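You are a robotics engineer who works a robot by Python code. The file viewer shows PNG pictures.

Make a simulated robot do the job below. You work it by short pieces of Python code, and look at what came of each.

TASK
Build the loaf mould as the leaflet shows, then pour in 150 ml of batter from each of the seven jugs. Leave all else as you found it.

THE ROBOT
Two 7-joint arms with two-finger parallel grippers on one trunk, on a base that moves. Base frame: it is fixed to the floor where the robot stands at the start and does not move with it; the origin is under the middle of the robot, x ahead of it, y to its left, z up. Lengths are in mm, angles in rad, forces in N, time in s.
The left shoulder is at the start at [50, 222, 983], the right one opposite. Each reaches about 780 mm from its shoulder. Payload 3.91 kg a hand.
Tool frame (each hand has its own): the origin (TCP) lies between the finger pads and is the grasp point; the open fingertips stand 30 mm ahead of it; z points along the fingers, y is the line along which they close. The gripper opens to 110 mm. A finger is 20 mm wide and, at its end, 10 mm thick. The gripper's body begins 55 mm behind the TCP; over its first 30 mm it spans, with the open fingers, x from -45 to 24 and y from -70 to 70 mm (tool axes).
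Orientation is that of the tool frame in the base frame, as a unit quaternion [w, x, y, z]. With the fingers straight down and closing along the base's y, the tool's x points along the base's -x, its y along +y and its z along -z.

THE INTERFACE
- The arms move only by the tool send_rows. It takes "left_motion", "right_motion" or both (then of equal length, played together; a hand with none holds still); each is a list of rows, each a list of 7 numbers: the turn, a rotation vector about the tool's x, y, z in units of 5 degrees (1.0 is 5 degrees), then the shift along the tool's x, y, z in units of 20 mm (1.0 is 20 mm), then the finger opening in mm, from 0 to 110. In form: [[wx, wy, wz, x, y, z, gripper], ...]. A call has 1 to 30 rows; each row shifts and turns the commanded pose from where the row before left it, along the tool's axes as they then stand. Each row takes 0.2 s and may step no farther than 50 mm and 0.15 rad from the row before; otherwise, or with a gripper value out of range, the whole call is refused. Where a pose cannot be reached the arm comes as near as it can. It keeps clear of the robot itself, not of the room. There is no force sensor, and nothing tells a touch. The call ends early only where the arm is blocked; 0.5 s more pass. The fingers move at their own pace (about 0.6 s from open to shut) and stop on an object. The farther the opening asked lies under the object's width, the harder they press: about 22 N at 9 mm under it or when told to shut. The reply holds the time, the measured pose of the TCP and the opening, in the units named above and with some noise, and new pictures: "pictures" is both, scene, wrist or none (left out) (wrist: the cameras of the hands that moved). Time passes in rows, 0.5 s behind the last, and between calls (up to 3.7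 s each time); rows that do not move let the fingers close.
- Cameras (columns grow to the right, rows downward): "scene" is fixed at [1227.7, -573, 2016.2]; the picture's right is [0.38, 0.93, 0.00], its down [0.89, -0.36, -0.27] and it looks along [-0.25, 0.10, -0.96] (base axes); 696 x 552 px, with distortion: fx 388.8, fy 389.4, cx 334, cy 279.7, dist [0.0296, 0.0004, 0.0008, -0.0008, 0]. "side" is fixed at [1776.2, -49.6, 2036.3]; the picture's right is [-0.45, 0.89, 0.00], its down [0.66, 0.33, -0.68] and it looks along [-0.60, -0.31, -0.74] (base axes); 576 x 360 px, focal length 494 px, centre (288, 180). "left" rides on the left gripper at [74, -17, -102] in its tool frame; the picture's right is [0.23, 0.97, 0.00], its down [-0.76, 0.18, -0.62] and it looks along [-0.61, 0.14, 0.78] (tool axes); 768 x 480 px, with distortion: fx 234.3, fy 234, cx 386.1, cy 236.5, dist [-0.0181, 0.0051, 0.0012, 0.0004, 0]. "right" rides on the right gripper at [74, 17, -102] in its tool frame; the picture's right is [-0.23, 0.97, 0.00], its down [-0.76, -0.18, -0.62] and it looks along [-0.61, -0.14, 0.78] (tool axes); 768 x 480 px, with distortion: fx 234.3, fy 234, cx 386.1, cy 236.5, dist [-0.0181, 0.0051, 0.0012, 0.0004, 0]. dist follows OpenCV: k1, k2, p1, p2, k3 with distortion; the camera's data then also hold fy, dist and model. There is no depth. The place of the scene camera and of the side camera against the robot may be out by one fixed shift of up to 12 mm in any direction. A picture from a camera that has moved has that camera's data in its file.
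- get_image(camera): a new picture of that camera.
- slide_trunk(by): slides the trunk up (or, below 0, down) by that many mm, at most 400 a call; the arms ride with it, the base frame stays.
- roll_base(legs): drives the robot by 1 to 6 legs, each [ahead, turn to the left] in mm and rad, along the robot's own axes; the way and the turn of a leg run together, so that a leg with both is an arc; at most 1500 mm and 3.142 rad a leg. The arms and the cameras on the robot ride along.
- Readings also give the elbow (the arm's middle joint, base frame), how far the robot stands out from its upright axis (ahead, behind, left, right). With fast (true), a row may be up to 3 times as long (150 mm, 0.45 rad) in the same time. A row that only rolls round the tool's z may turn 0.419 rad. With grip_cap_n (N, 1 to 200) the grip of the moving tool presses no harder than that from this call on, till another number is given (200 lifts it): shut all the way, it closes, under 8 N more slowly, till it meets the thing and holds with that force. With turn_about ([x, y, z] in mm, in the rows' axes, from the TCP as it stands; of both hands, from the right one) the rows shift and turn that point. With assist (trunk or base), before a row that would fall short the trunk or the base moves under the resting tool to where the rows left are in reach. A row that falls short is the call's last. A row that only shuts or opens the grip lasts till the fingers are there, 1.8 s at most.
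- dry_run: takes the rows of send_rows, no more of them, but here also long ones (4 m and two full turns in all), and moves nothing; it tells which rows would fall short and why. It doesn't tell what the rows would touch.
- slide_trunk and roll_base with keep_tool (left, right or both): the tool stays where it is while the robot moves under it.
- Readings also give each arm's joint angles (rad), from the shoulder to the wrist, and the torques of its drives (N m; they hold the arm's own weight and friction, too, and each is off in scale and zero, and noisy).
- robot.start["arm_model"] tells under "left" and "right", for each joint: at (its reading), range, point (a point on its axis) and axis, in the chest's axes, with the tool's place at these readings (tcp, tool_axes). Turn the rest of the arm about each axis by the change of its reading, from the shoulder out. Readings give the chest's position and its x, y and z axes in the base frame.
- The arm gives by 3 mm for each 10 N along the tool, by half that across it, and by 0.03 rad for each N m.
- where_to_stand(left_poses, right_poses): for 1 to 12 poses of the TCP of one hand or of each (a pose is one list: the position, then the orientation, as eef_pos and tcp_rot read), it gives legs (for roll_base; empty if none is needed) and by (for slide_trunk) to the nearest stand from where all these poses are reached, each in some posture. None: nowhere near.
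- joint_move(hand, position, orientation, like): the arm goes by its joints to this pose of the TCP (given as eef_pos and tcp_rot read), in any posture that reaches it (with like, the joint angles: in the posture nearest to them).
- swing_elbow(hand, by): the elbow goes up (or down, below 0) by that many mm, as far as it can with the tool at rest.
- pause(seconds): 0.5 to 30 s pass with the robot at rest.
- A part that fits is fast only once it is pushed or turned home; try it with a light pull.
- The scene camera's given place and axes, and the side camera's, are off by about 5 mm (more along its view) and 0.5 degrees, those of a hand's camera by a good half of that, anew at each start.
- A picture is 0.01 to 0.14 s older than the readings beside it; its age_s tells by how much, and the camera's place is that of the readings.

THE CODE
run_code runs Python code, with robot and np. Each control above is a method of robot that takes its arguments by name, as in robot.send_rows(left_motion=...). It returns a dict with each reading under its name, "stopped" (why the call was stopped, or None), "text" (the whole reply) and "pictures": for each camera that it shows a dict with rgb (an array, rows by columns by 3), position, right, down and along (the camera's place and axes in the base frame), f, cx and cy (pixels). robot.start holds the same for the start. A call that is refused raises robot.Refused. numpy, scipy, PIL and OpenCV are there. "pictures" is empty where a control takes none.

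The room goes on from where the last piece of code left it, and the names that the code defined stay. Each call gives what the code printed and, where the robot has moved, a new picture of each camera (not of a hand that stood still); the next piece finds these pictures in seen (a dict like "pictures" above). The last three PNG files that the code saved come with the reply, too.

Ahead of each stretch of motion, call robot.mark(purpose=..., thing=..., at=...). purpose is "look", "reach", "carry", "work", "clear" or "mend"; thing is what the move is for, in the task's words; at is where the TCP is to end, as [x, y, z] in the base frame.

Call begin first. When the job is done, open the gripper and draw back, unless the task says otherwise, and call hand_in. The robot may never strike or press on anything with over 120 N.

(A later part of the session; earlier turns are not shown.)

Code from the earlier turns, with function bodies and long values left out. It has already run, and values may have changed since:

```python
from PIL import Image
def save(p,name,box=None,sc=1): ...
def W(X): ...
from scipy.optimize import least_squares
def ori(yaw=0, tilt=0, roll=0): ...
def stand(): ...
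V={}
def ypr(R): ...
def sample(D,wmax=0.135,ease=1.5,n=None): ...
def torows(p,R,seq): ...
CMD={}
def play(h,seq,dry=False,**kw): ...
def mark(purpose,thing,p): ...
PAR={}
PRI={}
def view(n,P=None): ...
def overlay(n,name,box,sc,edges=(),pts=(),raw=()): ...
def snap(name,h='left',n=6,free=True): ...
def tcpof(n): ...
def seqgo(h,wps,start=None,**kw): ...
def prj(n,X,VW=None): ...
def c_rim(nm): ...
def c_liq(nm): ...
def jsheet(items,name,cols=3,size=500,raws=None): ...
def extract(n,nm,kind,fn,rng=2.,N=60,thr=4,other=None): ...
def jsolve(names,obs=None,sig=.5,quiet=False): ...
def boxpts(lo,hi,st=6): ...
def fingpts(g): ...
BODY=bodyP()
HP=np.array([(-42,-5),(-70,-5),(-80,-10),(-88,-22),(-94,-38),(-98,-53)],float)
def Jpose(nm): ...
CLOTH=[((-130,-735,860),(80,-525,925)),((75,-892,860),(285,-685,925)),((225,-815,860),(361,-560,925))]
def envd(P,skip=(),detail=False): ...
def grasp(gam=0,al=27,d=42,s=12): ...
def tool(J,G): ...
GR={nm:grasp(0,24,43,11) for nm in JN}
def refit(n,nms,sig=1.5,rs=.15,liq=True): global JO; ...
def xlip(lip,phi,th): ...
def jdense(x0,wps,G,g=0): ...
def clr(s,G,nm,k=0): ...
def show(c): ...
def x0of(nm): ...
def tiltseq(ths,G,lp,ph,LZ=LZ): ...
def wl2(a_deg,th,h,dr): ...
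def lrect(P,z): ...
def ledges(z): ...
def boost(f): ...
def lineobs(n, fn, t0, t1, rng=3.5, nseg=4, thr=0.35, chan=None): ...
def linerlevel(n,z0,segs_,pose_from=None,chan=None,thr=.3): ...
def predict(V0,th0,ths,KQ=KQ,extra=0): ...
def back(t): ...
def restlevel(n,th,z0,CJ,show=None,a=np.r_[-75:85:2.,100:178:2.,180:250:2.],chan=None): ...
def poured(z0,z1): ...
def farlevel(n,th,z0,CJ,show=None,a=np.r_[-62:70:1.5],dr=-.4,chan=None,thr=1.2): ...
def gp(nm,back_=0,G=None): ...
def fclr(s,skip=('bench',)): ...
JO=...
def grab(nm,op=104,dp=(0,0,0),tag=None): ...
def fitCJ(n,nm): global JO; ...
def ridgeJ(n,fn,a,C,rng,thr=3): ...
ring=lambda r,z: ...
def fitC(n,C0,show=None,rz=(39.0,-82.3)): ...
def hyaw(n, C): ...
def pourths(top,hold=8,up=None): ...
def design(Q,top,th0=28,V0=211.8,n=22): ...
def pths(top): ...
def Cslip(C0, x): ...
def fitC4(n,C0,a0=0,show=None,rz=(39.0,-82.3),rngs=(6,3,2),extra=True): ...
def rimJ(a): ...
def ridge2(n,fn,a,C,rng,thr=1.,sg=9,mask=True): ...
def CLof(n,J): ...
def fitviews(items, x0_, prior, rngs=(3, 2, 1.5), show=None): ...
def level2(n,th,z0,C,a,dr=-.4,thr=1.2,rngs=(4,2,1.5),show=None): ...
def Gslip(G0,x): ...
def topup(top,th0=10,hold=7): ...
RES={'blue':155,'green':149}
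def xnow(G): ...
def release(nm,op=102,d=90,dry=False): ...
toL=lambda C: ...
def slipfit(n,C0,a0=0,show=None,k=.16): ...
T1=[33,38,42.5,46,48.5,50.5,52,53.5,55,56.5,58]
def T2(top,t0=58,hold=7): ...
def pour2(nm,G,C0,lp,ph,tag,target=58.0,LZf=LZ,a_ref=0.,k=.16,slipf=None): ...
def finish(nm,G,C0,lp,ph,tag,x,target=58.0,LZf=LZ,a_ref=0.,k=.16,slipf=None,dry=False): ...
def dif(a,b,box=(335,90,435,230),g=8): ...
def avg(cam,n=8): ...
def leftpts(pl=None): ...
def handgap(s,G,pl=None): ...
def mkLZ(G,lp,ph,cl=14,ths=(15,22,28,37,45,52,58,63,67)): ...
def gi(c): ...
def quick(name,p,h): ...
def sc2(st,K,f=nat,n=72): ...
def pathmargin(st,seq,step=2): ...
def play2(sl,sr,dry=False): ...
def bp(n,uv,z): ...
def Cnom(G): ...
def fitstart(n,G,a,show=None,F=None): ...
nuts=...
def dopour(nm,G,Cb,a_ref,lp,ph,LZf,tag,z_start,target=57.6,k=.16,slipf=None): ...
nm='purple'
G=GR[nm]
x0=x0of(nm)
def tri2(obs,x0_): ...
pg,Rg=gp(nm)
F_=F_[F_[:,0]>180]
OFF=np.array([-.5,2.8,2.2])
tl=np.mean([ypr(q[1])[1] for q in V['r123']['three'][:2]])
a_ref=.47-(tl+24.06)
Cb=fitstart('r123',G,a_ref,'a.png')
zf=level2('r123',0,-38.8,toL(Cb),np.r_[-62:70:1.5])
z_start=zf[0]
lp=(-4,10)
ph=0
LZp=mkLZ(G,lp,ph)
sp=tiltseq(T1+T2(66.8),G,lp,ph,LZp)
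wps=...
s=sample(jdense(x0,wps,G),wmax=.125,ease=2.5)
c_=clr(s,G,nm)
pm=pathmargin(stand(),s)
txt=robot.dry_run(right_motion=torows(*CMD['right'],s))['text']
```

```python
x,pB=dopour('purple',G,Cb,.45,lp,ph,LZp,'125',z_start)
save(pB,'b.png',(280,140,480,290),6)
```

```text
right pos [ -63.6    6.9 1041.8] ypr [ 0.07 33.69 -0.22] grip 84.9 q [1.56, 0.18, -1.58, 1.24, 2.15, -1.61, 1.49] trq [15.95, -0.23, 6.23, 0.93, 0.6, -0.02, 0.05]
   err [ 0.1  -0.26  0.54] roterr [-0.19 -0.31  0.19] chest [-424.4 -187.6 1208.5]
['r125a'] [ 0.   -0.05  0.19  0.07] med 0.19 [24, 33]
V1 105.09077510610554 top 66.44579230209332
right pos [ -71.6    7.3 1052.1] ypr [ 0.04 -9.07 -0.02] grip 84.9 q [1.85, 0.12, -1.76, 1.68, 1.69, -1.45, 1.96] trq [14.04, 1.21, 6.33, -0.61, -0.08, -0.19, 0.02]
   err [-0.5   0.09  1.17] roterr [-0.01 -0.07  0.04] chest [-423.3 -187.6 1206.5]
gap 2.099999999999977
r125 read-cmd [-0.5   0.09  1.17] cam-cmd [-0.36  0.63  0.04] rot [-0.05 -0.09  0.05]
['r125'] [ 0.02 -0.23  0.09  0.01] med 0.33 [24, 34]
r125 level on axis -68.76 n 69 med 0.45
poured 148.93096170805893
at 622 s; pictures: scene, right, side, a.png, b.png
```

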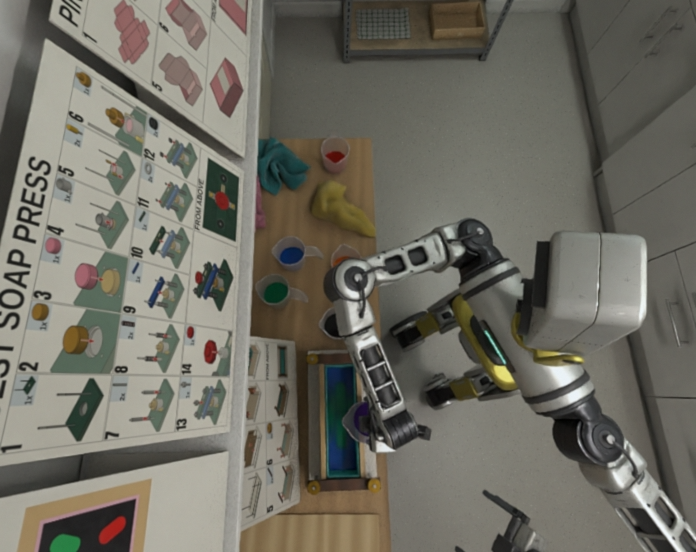

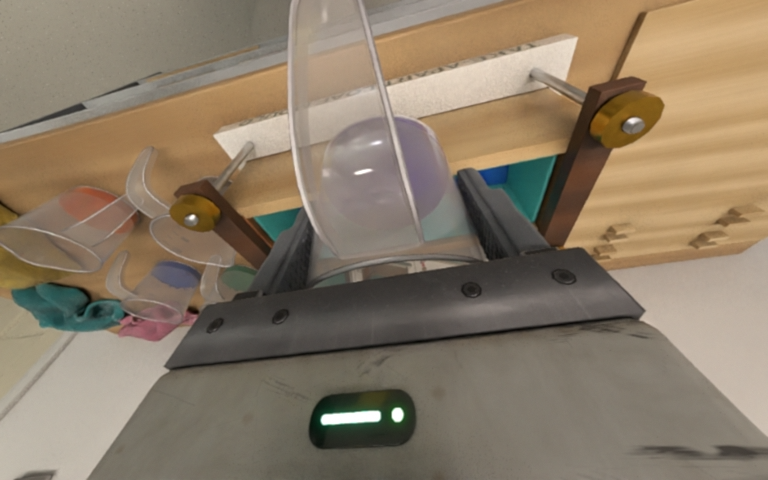

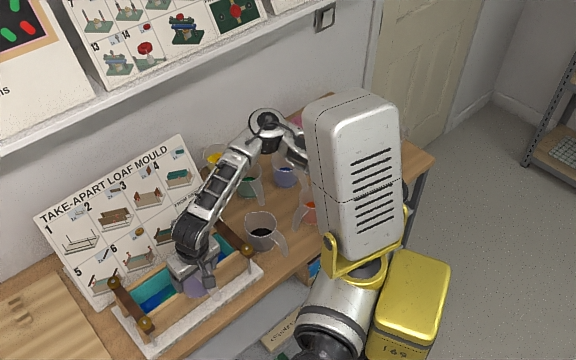

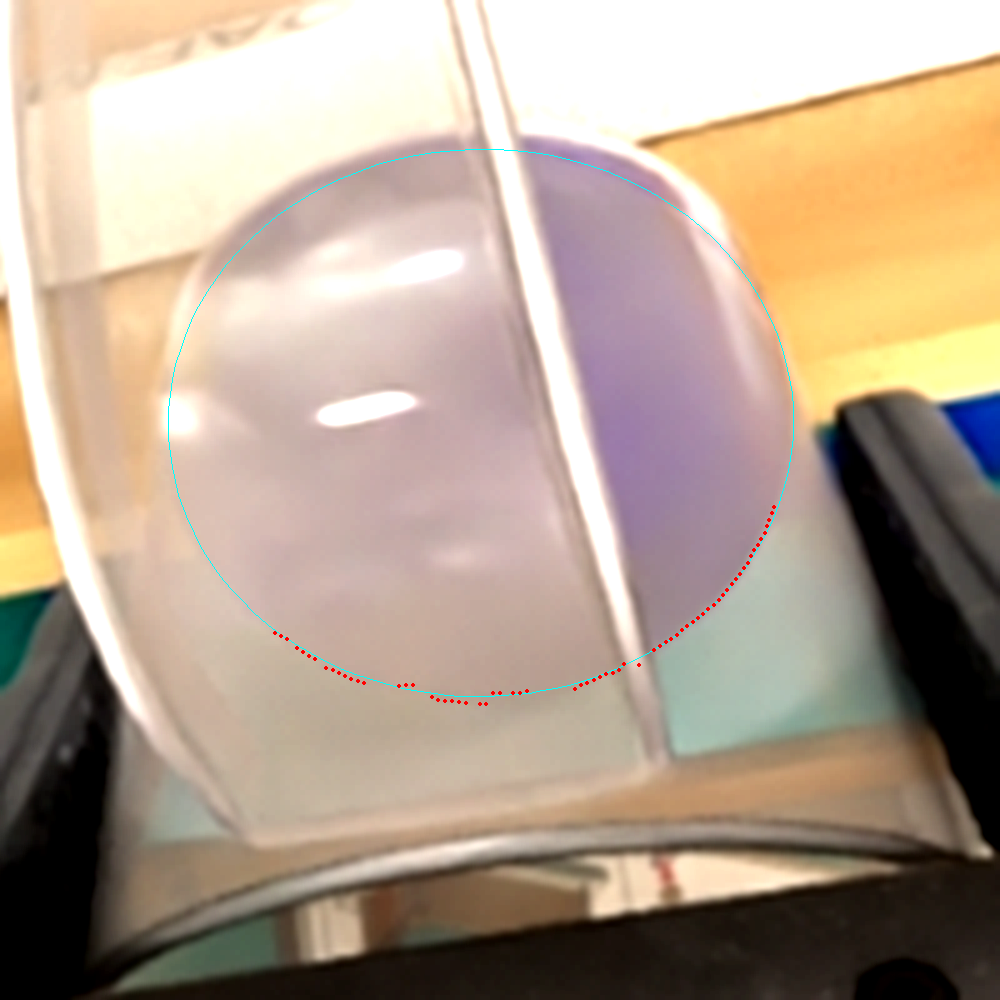

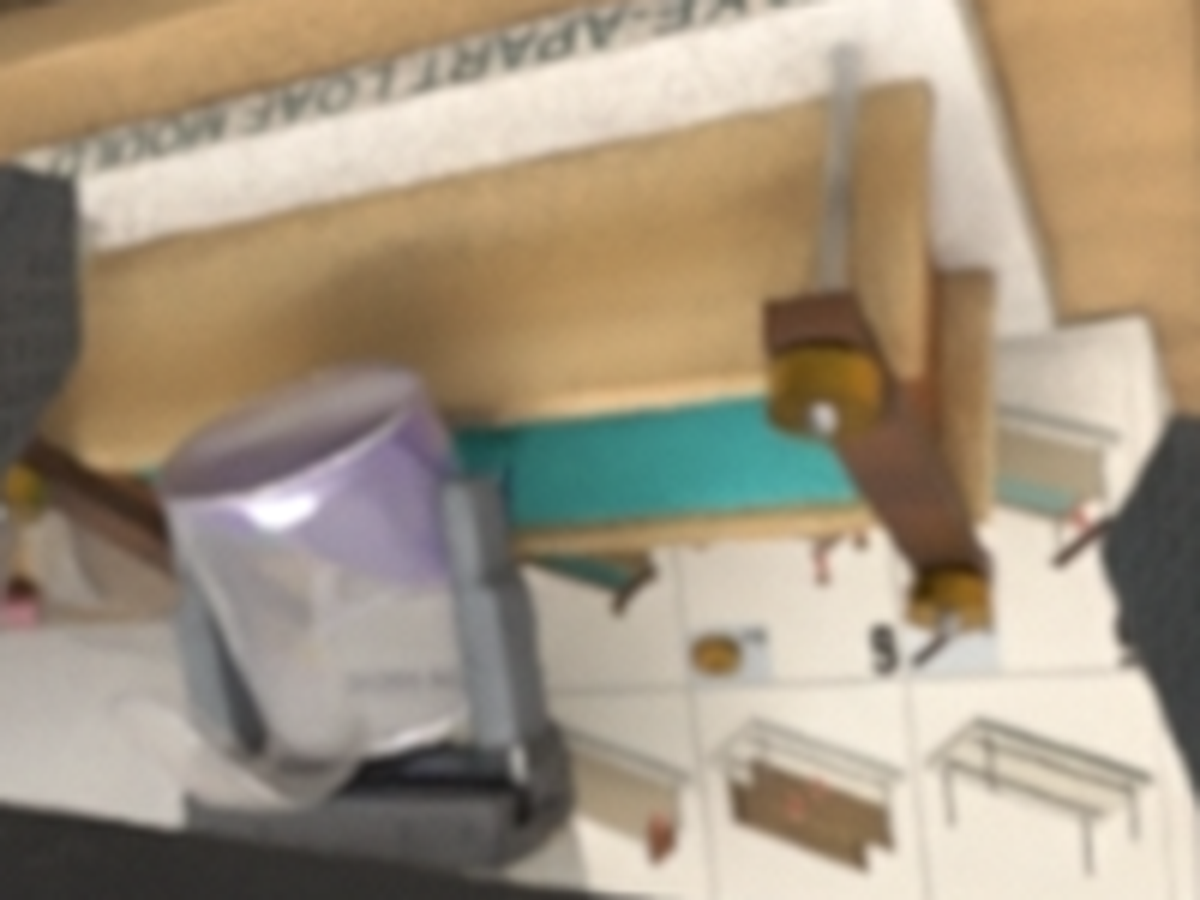

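```python
xs=xnow(G)
wps=[(np.r_[-25,-50,1124,8,7],28,30),(np.r_[85,-235,1128,45,0],42,70),(np.r_[160,-420,1062,80,0],42,80),(x0+[-2,0,112,0,0],40,40),(x0+[-1,0,12,0,0],26,4),(x0+[-1,0,-.5,0,0],8,0)]
s=sample(jdense(xs,wps,G),wmax=.135,ease=1.8);c_=clr(s,G,nm);print(len(s));show(c_)
txt=robot.dry_run(right_motion=torows(*CMD['right'],s))['text'];print(txt)
if 'every row' in txt and min(c[0] for c in c_)>10:
    mark('carry','purple jug',s[-1][0]);play('right',s)
    snap('r126','right',8,free=False)
    x=slipfit('r126',Cb);z=farlevel('r126',0,-68.8,toL(Cslip(Cb,x)),'a.png');print(poured(-38.8,z),poured(-38.8,z-(z_start+38.5)))
```

```text
24
19mo 33mo 50mo 46mo 42mo 31mo 33mo 34mo 46mo 60bl 60bl 60bl 49gr 40gr 34bl 30bl 29bl 31bl 34cl 19cl 13cl 12cl 12cl 12cl
every row is in reach
right pos [ 160.7 -585.4  910.5] ypr [ 89.98 -24.19  -0.09] grip 84.9 q [1.44, 1.38, -1.96, 0.86, 2.35, -1.27, -1.88] trq [6.17, 0.75, 3.58, -1.0, 0.1, -0.17, -0.01]
   err [ 0.84 -0.55 -0.28] roterr [ 0.19 -0.08 -0.11] chest [-423.9 -187.3 1207.3]
r126 read-cmd [ 0.84 -0.55 -0.28] cam-cmd [ 1.46  0.22 -0.04] rot [ 0.24 -0.06 -0.03]
['r126'] [ 0.01 -0.01  0.03 -0.02] med 0.2 [23, 36]
r126 level on axis -69.06 n 85 med 0.19
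150.70062831827812 150.36667860371483
at 628 s; pictures: scene, right, side, a.png
```

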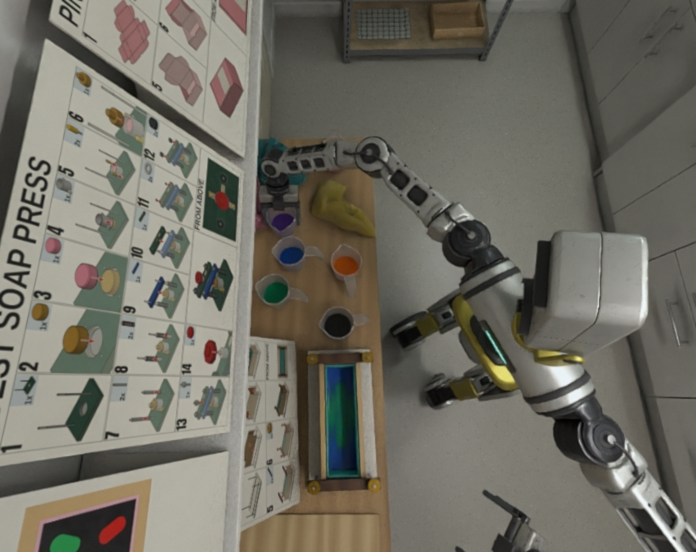

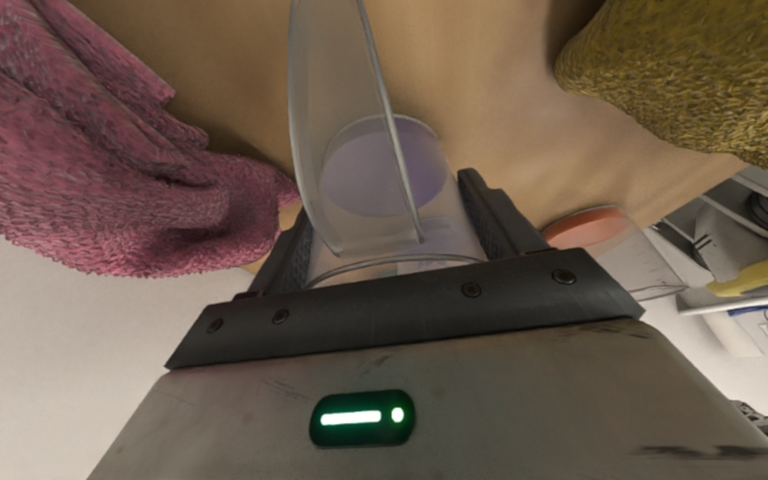

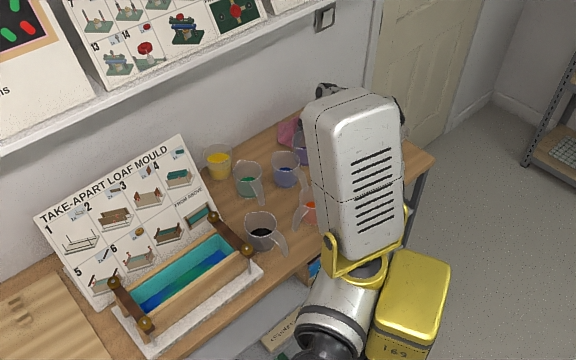

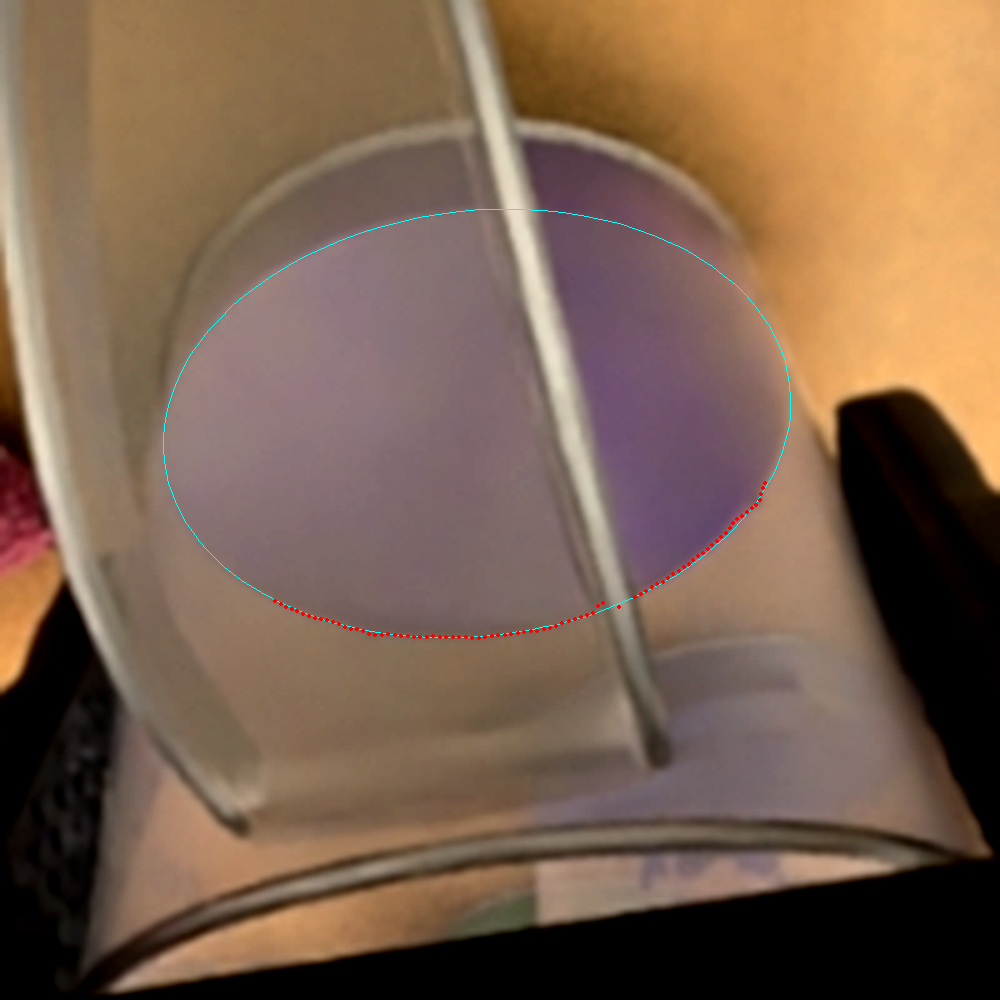

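```python
RES['purple']=150
for z0,z1 in((-56,-55),(-70,-56),(-85,-70),(-110,-85),(-140,-110),(-180,-140),(-240,-180)):
    b=BODY[(BODY[:,2]>=z0)&(BODY[:,2]<=z1)];print(z0,z1,b.min(0).round()[:2],b.max(0).round()[:2])
print(PAR['j_yellow'])
def gcheck(G,op=99,nm='yellow'):
    p,R=tool(Jpose(nm),G);o={}
    for b in(0,20,40,60,80):
        D=envd(p-b*R[:,2]+np.vstack([BODY,fingpts(op)])@R.T,('bench',),True)
        for k in('wall','leaf','green',nm): o[k]=min(o.get(k,99),round(float(D[k]),1))
    return o
for gam in(40,45,50):
    for al in(8,12,16,20):
        for d,s_ in((47,6),(47,10)):
            G_=grasp(gam,al,d,s_);print(gam,al,d,s_,G_[0].round(1),gcheck(G_))
```

```text
-56 -55 [-24. -54.] [24. 54.]
-70 -56 [-45. -54.] [24. 54.]
-85 -70 [-45. -54.] [24. 54.]
-110 -85 [-48. -54.] [102.  54.]
-140 -110 [-48. -48.] [102.  48.]
-180 -140 [-58. -57.] [58. 57.]
-240 -180 [-58. -57.] [58. 57.]
[ 303.68 -326.03  -83.53]
40 8 47 6 [ -0.6  -0.5 -41.1] {'wall': 6.0, 'leaf': 0.0, 'green': 16.1, 'yellow': 4.9}
40 8 47 10 [ -1.1  -0.9 -37.1] {'wall': 6.4, 'leaf': 0.0, 'green': 17.6, 'yellow': 4.9}
40 12 47 6 [ -1.   -0.8 -41.1] {'wall': 5.6, 'leaf': 0.0, 'green': 12.7, 'yellow': 4.8}
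40 12 47 10 [ -1.6  -1.3 -37.2] {'wall': 6.2, 'leaf': 0.0, 'green': 14.2, 'yellow': 4.9}
40 16 47 6 [ -1.3  -1.1 -41.2] {'wall': 4.6, 'leaf': 0.0, 'green': 9.4, 'yellow': 4.9}
40 16 47 10 [ -2.1  -1.8 -37.4] {'wall': 5.4, 'leaf': 0.0, 'green': 10.8, 'yellow': 4.9}
40 20 47 6 [ -1.6  -1.3 -41.4] {'wall': 3.6, 'leaf': 0.0, 'green': 6.4, 'yellow': 2.1}
40 20 47 10 [ -2.6  -2.2 -37.6] {'wall': 4.6, 'leaf': 0.0, 'green': 7.5, 'yellow': 5.2}
45 8 47 6 [ -0.6  -0.6 -41.1] {'wall': 9.6, 'leaf': 5.7, 'green': 17.9, 'yellow': 4.9}
45 8 47 10 [ -1.   -1.  -37.1] {'wall': 10.0, 'leaf': 5.8, 'green': 20.1, 'yellow': 4.9}
45 12 47 6 [ -0.9  -0.9 -41.1] {'wall': 8.7, 'leaf': 0.0, 'green': 14.6, 'yellow': 4.8}
45 12 47 10 [ -1.5  -1.5 -37.2] {'wall': 9.4, 'leaf': 0.0, 'green': 16.6, 'yellow': 4.9}
45 16 47 6 [ -1.2  -1.2 -41.2] {'wall': 7.6, 'leaf': 0.0, 'green': 11.6, 'yellow': 3.8}
45 16 47 10 [ -1.9  -1.9 -37.4] {'wall': 8.4, 'leaf': 0.0, 'green': 13.3, 'yellow': 3.8}
45 20 47 6 [ -1.5  -1.5 -41.4] {'wall': 6.5, 'leaf': 0.0, 'green': 9.0, 'yellow': 1.1}
45 20 47 10 [ -2.4  -2.4 -37.6] {'wall': 7.6, 'leaf': 0.0, 'green': 9.5, 'yellow': 1.3}
50 8 47 6 [ -0.5  -0.6 -41.1] {'wall': 13.4, 'leaf': 14.1, 'green': 19.0, 'yellow': 4.4}
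50 8 47 10 [ -0.9  -1.1 -37.1] {'wall': 13.9, 'leaf': 14.1, 'green': 21.0, 'yellow': 4.4}
50 12 47 6 [ -0.8  -1.  -41.1] {'wall': 12.1, 'leaf': 8.3, 'green': 15.1, 'yellow': 1.8}
50 12 47 10 [ -1.3  -1.6 -37.2] {'wall': 12.8, 'leaf': 8.2, 'green': 17.0, 'yellow': 1.8}
50 16 47 6 [ -1.1  -1.3 -41.2] {'wall': 10.9, 'leaf': 3.2, 'green': 11.4, 'yellow': 0.0}
50 16 47 10 [ -1.8  -2.1 -37.4] {'wall': 11.8, 'leaf': 3.1, 'green': 13.0, 'yellow': 0.0}
50 20 47 6 [ -1.3  -1.6 -41.4] {'wall': 9.8, 'leaf': 0.0, 'green': 8.1, 'yellow': 0.0}
50 20 47 10 [ -2.2  -2.6 -37.6] {'wall': 10.9, 'leaf': 0.0, 'green': 9.0, 'yellow': 0.0}
at 628 s; pictures: none, as the robot has not moved
```

```python
GR['yellow']=Gy=grasp(47,10,47,8);print(gcheck(Gy),Gy[0])
pg,Rg=gp('yellow');P1=pg+[-22,-18,88]
s1=release('purple',99,dry=True)
s2=seqgo('right',[(np.r_[215,-480,1012.],ori(30,16),99,40,90),(P1,Rg,99,34,0)],start=s1[-1],ease=1.8);c_=fclr(s2);show(c_);print(pathmargin(stand(),s2))
txt=robot.dry_run(right_motion=torows(*CMD['right'],s1+s2+[(pg+[0,0,80],Rg,99),(pg+[0,0,40],Rg,99),(pg,Rg,99)]))['text'];print(txt)
if 'every row' in txt and min(c[0] for c in c_)>12:
    release('purple',99);mark('reach','yellow jug',pg);play('right',s2)
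    snap('r127','right',8,free=False);refit('r127',['green'],sig=2.5,liq=False)
    j0=PAR['j_yellow'].copy();t_,Rt_=refit('r127',['yellow'],sig=2.5);jsheet([('r127','yellow'),('r127','green')],'a.png',2,700)
    overlay('r127','b.png',(200,0,768,330),2.6,edges=[((361,-700,863),(361,-100,863),'cyan'),((114,-208,863),(239,-208,1130),'red'),((114,-208,863),(300,-208,863),'red')])
```

```text
{'wall': 10.9, 'leaf': 5.5, 'green': 17.3, 'yellow': 4.8} [ -0.95  -1.02 -39.12]
5pu 5pu 5pu 5pu 5pu 17pu 25pu
23pu 20pu 22pu 25pu 28pu 29bl 31bl 32bl 34bl 40gr 34gr 32gr 30gr 28ye 24ye 22ye 20ye 18ye 17ye
[0.41, 0.48, 0.57, 0.62, 0.76, 0.76, 0.74, 0.72, 0.68, 0.64, 0.64]
every row is in reach
5pu 5pu 5pu 5pu 5pu 17pu 25pu
right pos [ 161.4 -621.6  994.5] ypr [ 90.07 -24.17   0.01] grip 98.8 q [1.62, 1.44, -1.84, 0.77, 2.14, -1.54, -1.86] trq [6.89, -1.69, 4.36, -0.54, 0.36, -0.22, 0.03]
   err [ 1.53 -0.18  1.5 ] roterr [0.17 0.01 0.03] chest [-423.7 -187.3 1207.3]
right pos [ 279.8 -346.4  993.4] ypr [-36.63 -10.17  -0.01] grip 98.8 q [1.64, 0.79, -1.83, 0.92, 1.57, -1.36, 1.21] trq [15.49, -0.51, 4.32, -0.1, -0.25, 0.06, 0.1]
   err [-1.29 -0.4   0.42] roterr [-0.11 -0.13 -0.1 ] chest [-423.5 -186.9 1209.7]
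r127 read-cmd [-1.29 -0.4   0.42] cam-cmd [-0.25 -1.1   1.28] rot [-0.09 -0.12 -0.06]
r127 tcp-cmd [-2.03  1.9   2.84] [-0.12 -0.12 -0.07]
r127 tcp-cmd [-1.25  0.47  2.31] [-0.18 -0.17 -0.05]
at 634 s; pictures: scene, right, side, a.png, b.png
```

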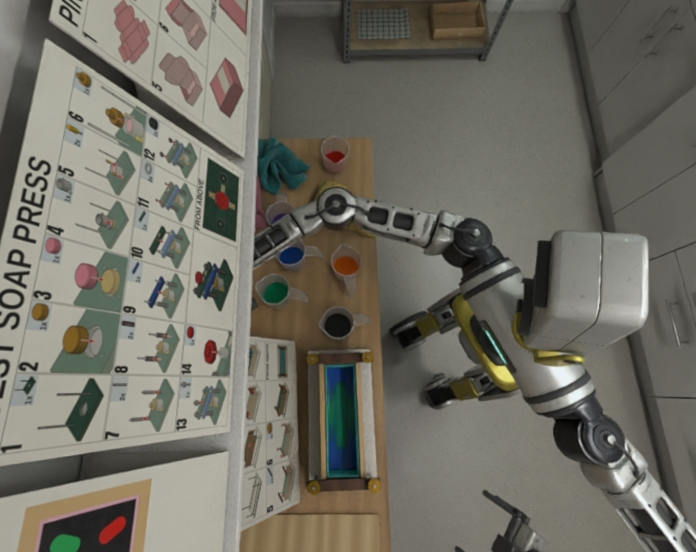

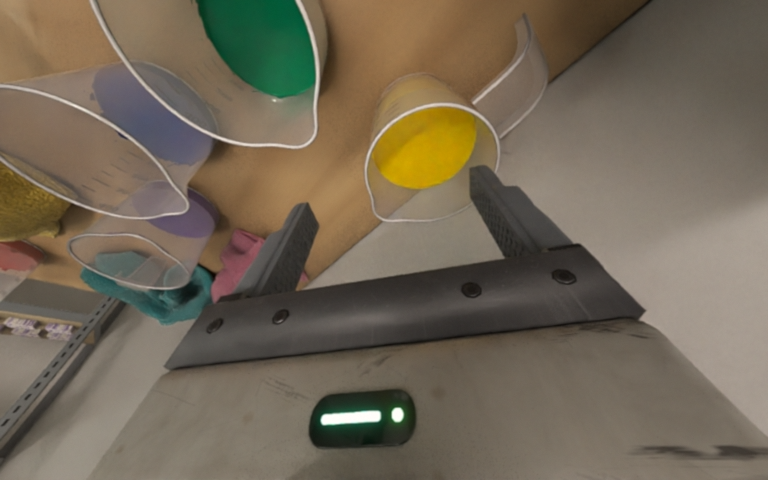

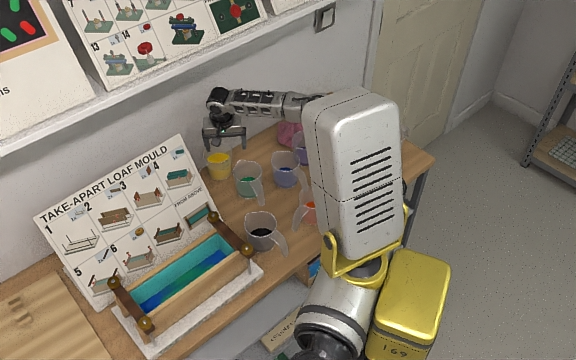

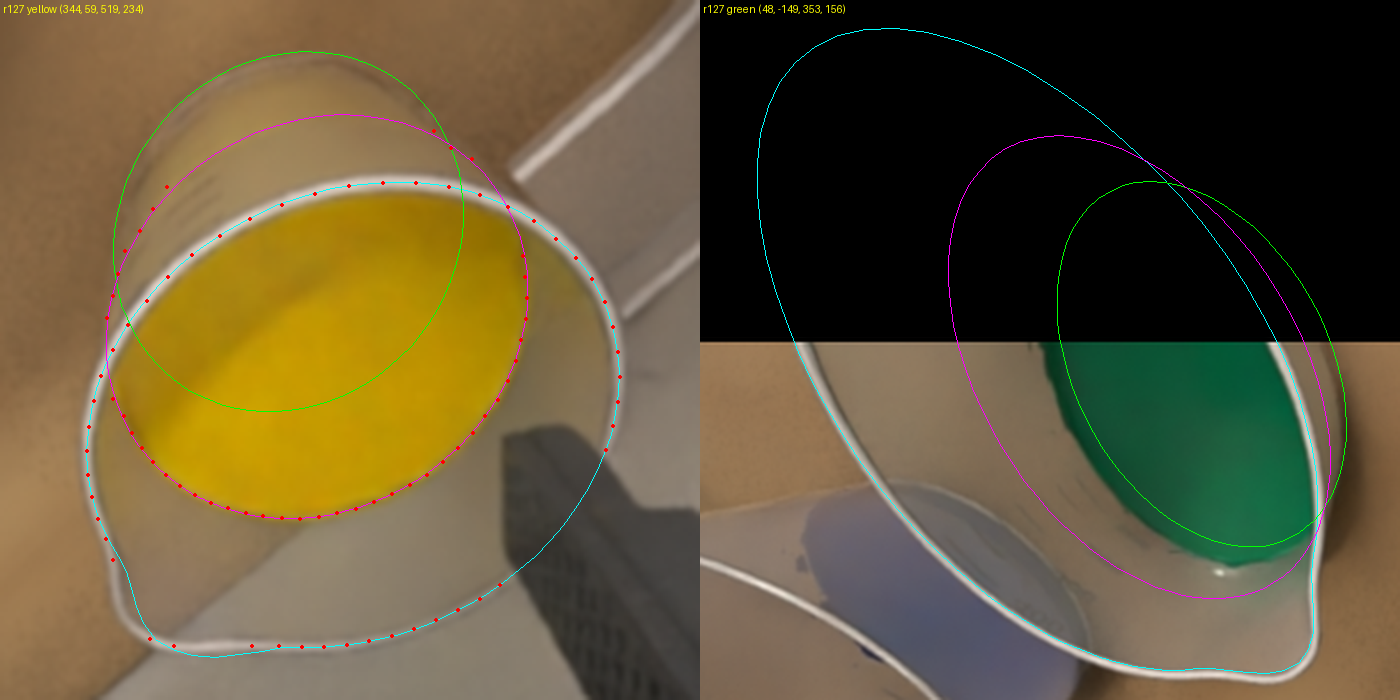

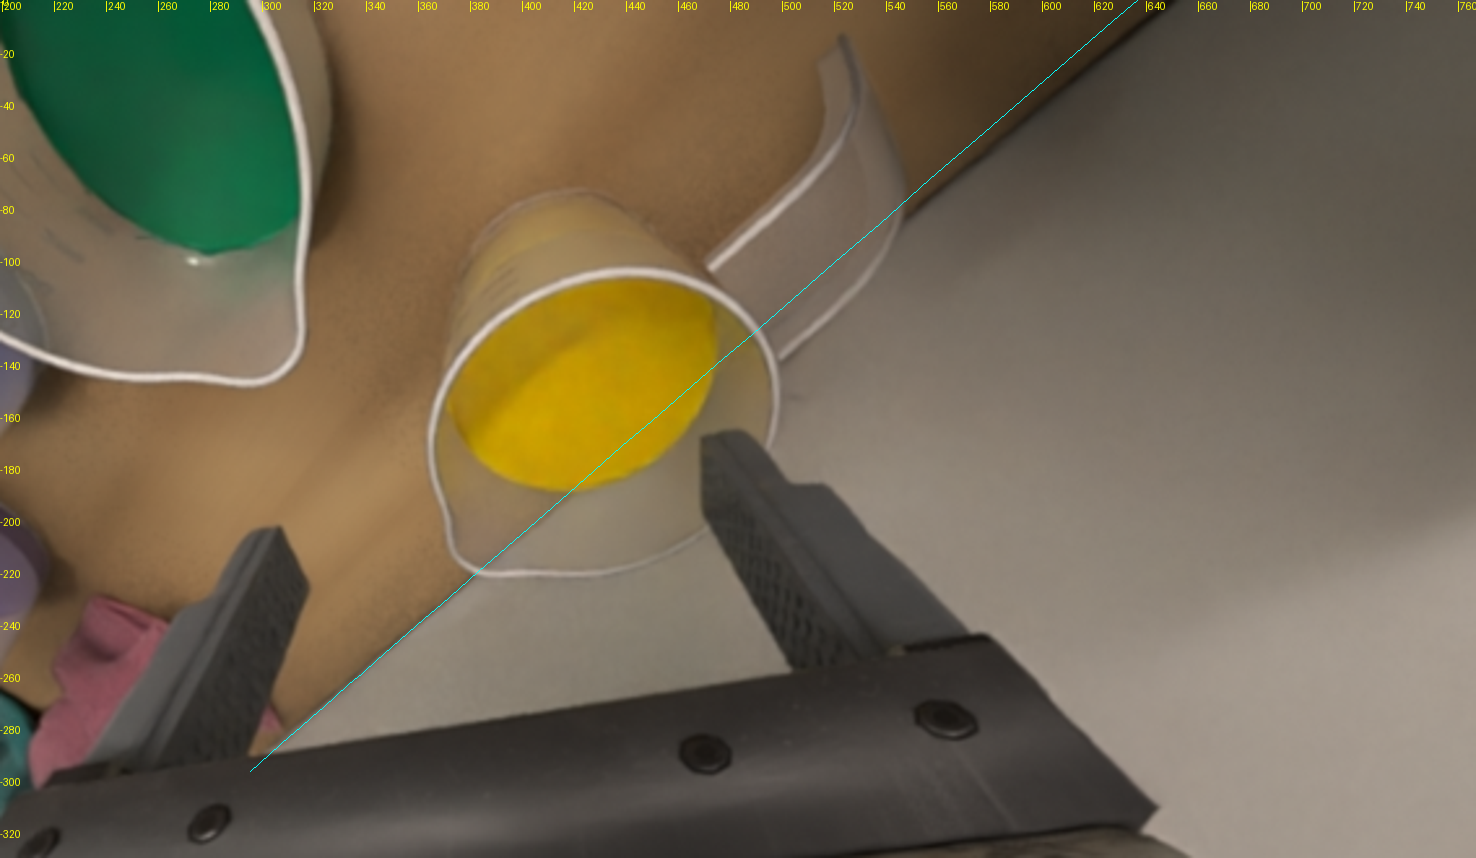

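```python
print('bench back edge',[bp('r127',uv,863) for uv in((651,0),(547,84),(382,222),(310,281))])
PRI.pop('j_yellow',None)
for rng in(5,3,2):
    JO=[o for o in JO if not(o['n']=='r127')]
    extract('r127','yellow','ridge',c_rim('yellow'),rng,N=120,thr=2);extract('r127','yellow','edge',c_liq('yellow'),2,other=[c_rim('yellow')],thr=6)
    jsolve(['j_yellow'],[o for o in JO if o['n']=='r127'])
c,Rj=Jpose('yellow')
hr=[bp('r127',uv,941) for uv in((473,102),(500,137))];print('handle root',hr,np.degrees(np.arctan2(*(np.mean(hr,0)-c[:2])[::-1]))-180)
H_=np.vstack([np.c_[HP[:,0],np.full(len(HP),y),HP[:,1]] for y in(-15,15)])@Rj.T+c
overlay('r127','a.png',(340,0,580,240),4,pts=list(H_)+list(rimJ(np.r_[0:360:6.])@Rj.T+c))
M=Image.new('RGB',(1536,960))
for i,n in enumerate(('r95','r96','r104a','r101')):
    overlay(n,'t.png',(0,0,768,480),1,edges=[((114,-208,863),(239,-208,1130),'red')]);M.paste(Image.open('t.png'),(768*(i%2),480*(i//2)))
M.save('b.png')
```

```text
bench back edge [array([ 369., -165.]), array([ 366., -233.]), array([ 362., -444.]), array([ 357., -634.])]
j_yellow [ 303.58 -325.97  -88.18] +- [0.12 0.12 1.12]
j_yellow [ 303.66 -326.02  -90.98] +- [0.12 0.11 1.01]
j_yellow [ 303.7  -326.01  -91.33] +- [0.12 0.11 1.07]
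handle root [array([ 290., -281.]), array([ 321., -282.])] -92.31358621326669
at 634 s; pictures: a.png, t.png, b.png
```

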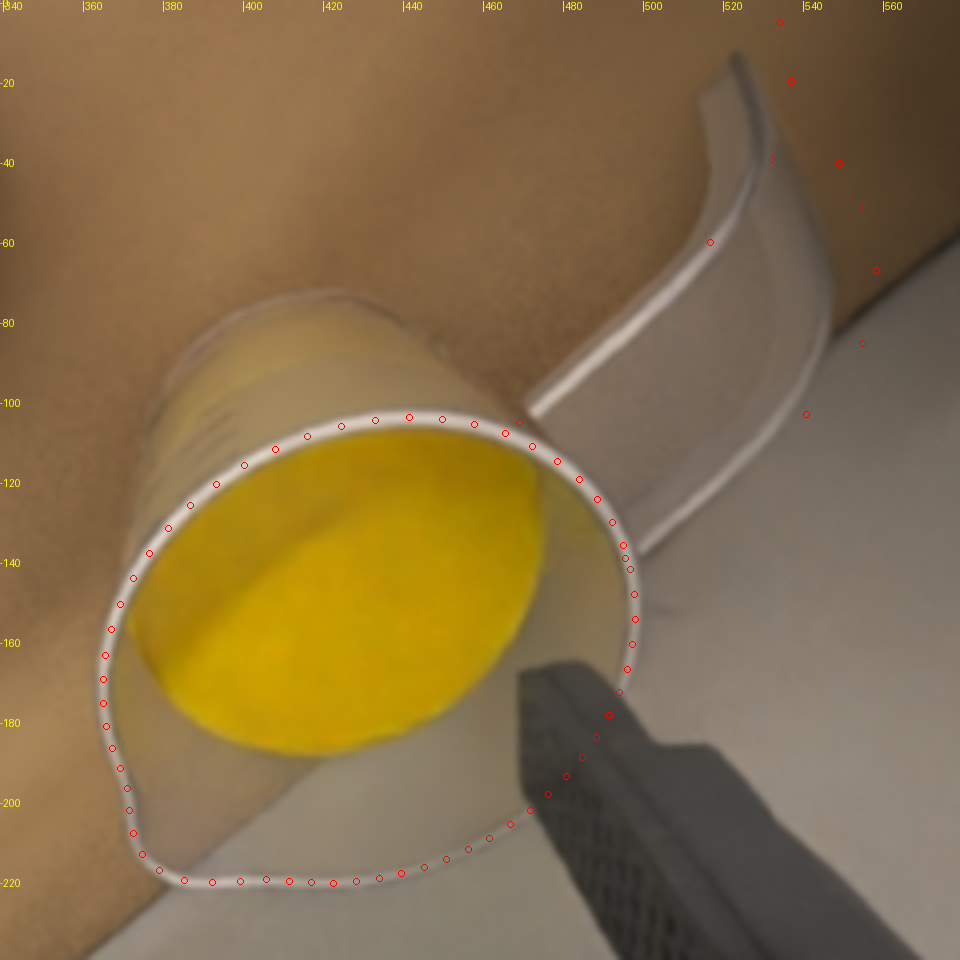

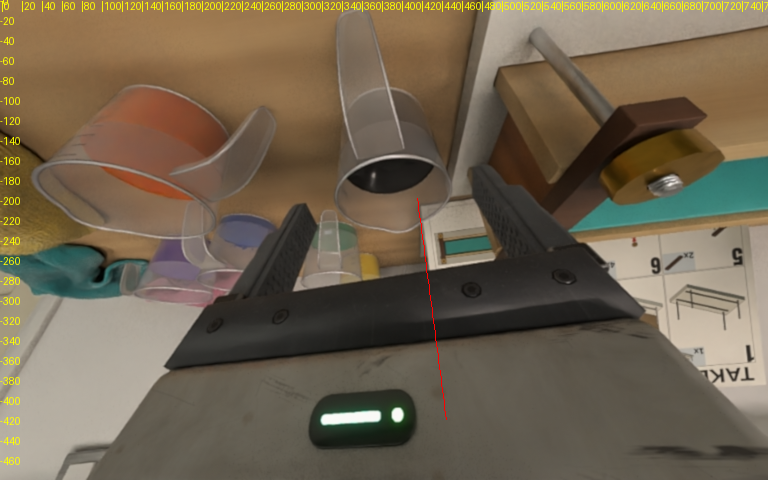

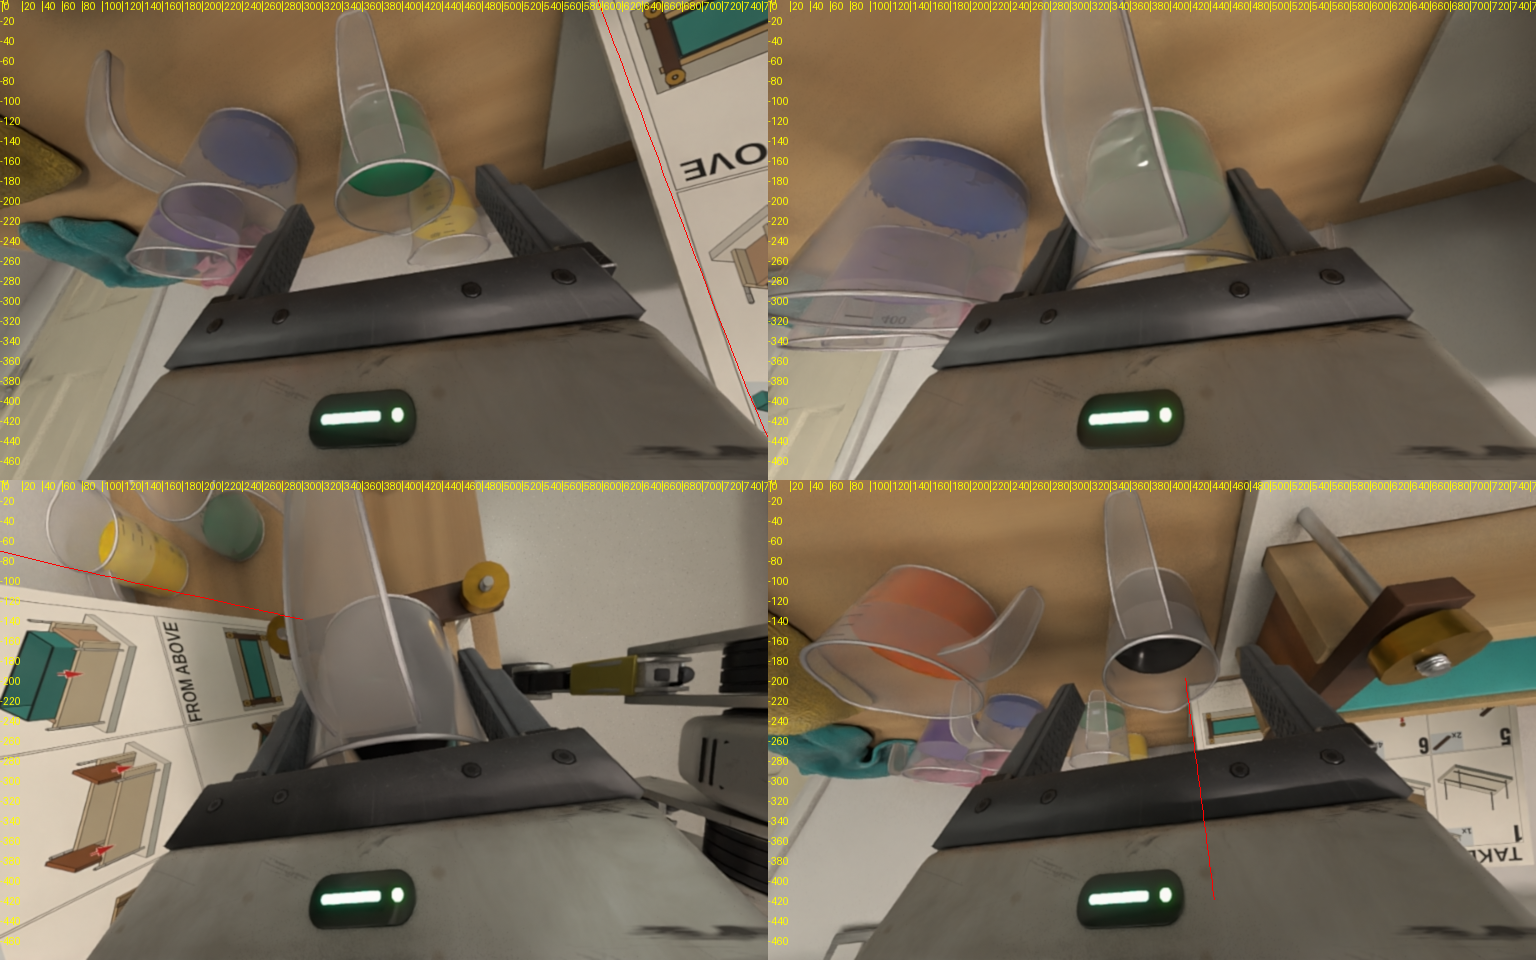

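```python
PAR['j_yellow'][2]=-91.8
def planeof(n,uvs):
    o,_=view(n);A=[]
    for uv in uvs:
        _,Rc=view(n);r=least_squares(lambda q:prj(n,(o+Rc@np.r_[q,1]*100)[None])[0]-uv,[0,0.]);A.append(Rc@np.r_[r.x,1])
    nn=np.cross(*A);return nn/np.linalg.norm(nn),o
PL=[planeof('r95',((589,0),(728,408))),planeof('r104a',((0,105),(283,138))),planeof('r101',((420,200),(428,268)))]
for z in(863,950,1000,1050,1100,1130):
    A=np.array([n_[:2] for n_,o in PL]);b=np.array([n_@o-n_[2]*z for n_,o in PL]);q,*_=np.linalg.lstsq(A,b,rcond=None);print(z,q.round(1),(A@q-b).round(1))
# camera size from the side view and left view
A=avg('side',6);Image.fromarray(A.astype('u1')).crop((170,80,290,200)).resize((1080,1080),Image.LANCZOS).save('a.png')
cam=boxpts((58,-5,-135),(102,39,-88),9);o,_=view('l107');t_,Rt_=tcpof('r107')
overlay('l107','b.png',(290,205,370,285),12,pts=list(t_+np.array([[x_,y_,z_] for x_ in(58,102) for y_ in(-5,39) for z_ in(-135,-88)])@Rt_.T))
```

```text
863 [ 117.  -206.5] [-1.5  1.3  2.5]
950 [ 171.1 -204. ] [-0.   0.   0.1]
1000 [ 202.1 -202.5] [ 0.8 -0.7 -1.3]
1050 [ 233.2 -201.1] [ 1.7 -1.4 -2.7]
1100 [ 264.2 -199.7] [ 2.5 -2.1 -4.1]
1130 [ 282.9 -198.8] [ 3.  -2.5 -5. ]
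at 634 s; pictures: a.png, b.png
```

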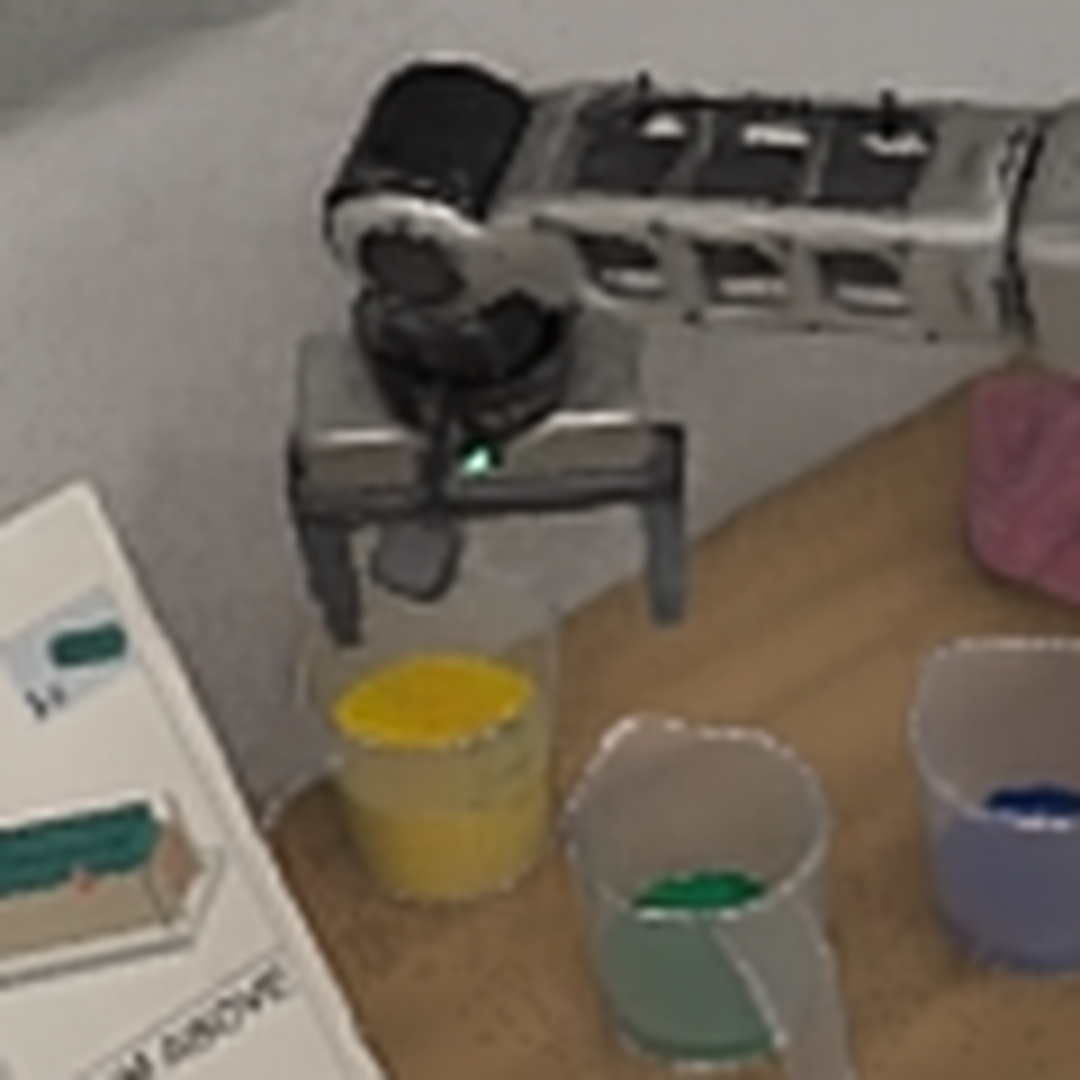

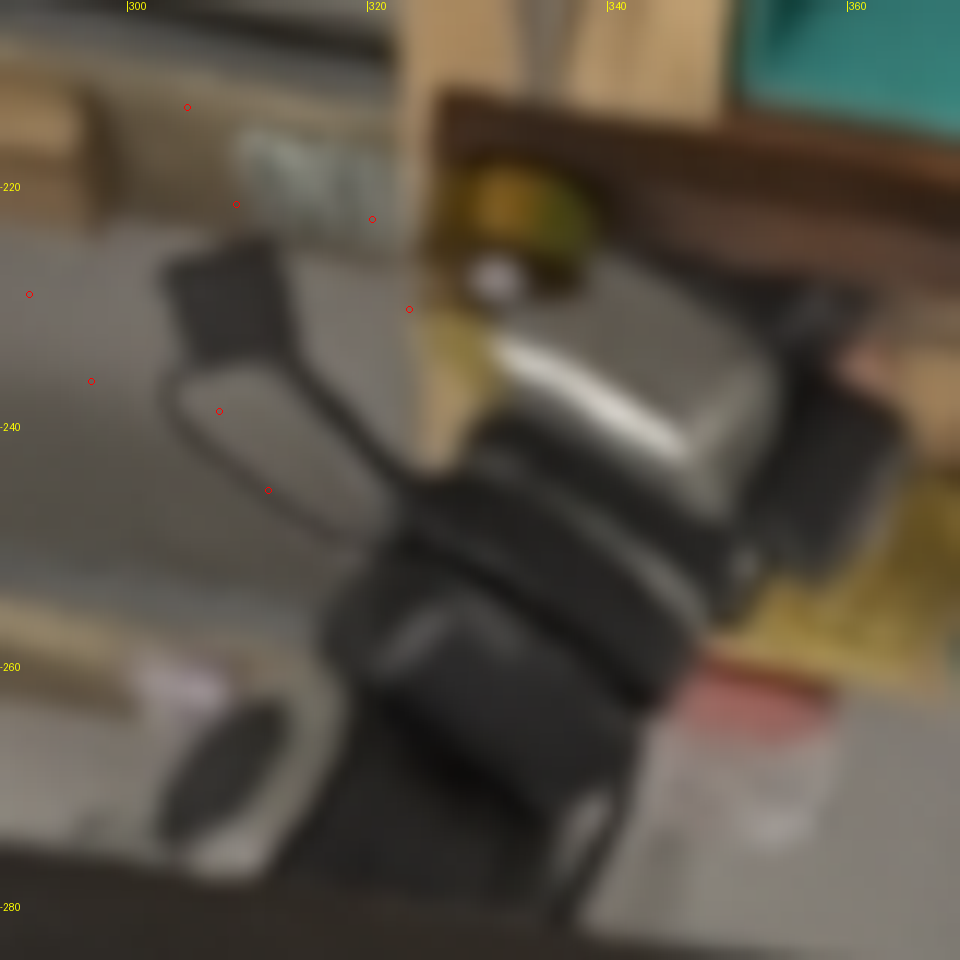

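```python
def gcheck(G,op=99,nm='yellow'):
    p,R=tool(Jpose(nm),G);o={}
    for b in(0,20,40,60,80):
        P=p+[0,0,b]+np.vstack([BODY,fingpts(op)])@R.T;D=envd(P,('bench',),True);D['wall']+=3;D['leaf']=envd(P-[0,4,0],('bench',),True)['leaf']
        for k in('wall','leaf','green',nm): o[k]=min(o.get(k,99),round(float(D[k]),1))
    F_=p+fingpts(86)@R.T;c,Rj=Jpose(nm);Q=(F_-c)@Rj;Q=Q[(Q[:,0]<-40)&(Q[:,2]>-12)&(Q[:,2]<0)];o['handle closed']=round(np.abs(Q[:,1]).min()-15,1) if len(Q) else None
    return o
for gam in(43,45,47,49):
    for al in(10,14,18):
        G_=grasp(gam,al,47,8);print(gam,al,gcheck(G_))
```

```text
43 10 {'wall': 5.8, 'leaf': 2.1, 'green': 12.7, 'yellow': 4.9, 'handle closed': np.float64(4.0)}
43 14 {'wall': 5.6, 'leaf': 0.0, 'green': 10.1, 'yellow': 4.9, 'handle closed': np.float64(1.9)}
43 18 {'wall': 4.8, 'leaf': 0.0, 'green': 7.6, 'yellow': 4.6, 'handle closed': np.float64(-0.2)}
45 10 {'wall': 7.0, 'leaf': 4.0, 'green': 13.4, 'yellow': 4.9, 'handle closed': np.float64(2.5)}
45 14 {'wall': 6.6, 'leaf': 0.0, 'green': 10.4, 'yellow': 4.9, 'handle closed': np.float64(0.3)}
45 18 {'wall': 5.8, 'leaf': 0.0, 'green': 7.6, 'yellow': 2.8, 'handle closed': np.float64(-1.8)}
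47 10 {'wall': 8.3, 'leaf': 6.1, 'green': 14.3, 'yellow': 4.9, 'handle closed': np.float64(1.0)}
47 14 {'wall': 7.7, 'leaf': 0.2, 'green': 11.1, 'yellow': 3.2, 'handle closed': np.float64(-1.3)}
47 18 {'wall': 6.8, 'leaf': 0.0, 'green': 7.9, 'yellow': 1.0, 'handle closed': np.float64(-3.5)}
49 10 {'wall': 9.7, 'leaf': 8.3, 'green': 15.5, 'yellow': 4.0, 'handle closed': np.float64(-0.5)}
49 14 {'wall': 8.8, 'leaf': 2.6, 'green': 12.0, 'yellow': 1.4, 'handle closed': np.float64(-2.9)}
49 18 {'wall': 7.9, 'leaf': 0.0, 'green': 8.6, 'yellow': 0.0, 'handle closed': np.float64(-5.2)}
at 634 s; pictures: none, as the robot has not moved
```

```python
OFF=np.array([-1.,.8,2.3]);nm='yellow';GR[nm]=G=grasp(45,10,47,8);x0=x0of(nm);pg,Rg=gp(nm)
s=seqgo('right',[(pg+[0,0,78],Rg,99,16,0)],ease=1.2);show(fclr(s));mark('reach','yellow jug',pg);play('right',s)
snap('r128','right',8,free=False);t_,Rt_=refit('r128',['yellow'],sig=2.5)
print('wall',[bp('r128',uv,863) for uv in((651,0),)])
overlay('r128','a.png',(200,0,768,330),2.6,edges=[((364,-700,863),(368,-165,863),'cyan')],pts=list(t_-[0,0,78]+np.array([[x_,y_,30] for x_ in(-10,10) for y_ in(49.5,59.5,-49.5,-59.5)])@Rt_.T))
```

```text
16ye 12ye 4le 0le
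right pos [ 303.8 -324.7  983.8] ypr [-46.72  -9.92  -0.13] grip 98.8 q [1.57, 0.58, -1.8, 0.57, 1.6, -1.39, 1.24] trq [17.23, -0.3, 2.92, -0.11, -0.23, 0.05, 0.09]
   err [0.06 1.07 0.92] roterr [-0.03  0.15  0.05] chest [-423.4 -187.  1209.7]
r128 read-cmd [0.06 1.07 0.92] cam-cmd [-1.28  0.64  0.52] rot [-0.05  0.15  0.1 ]
r128 tcp-cmd [-1.28  0.76  2.45] [-0.11  0.17  0.08]
wall [array([ 413., -167.])]
at 635 s; pictures: scene, right, side, a.png
```

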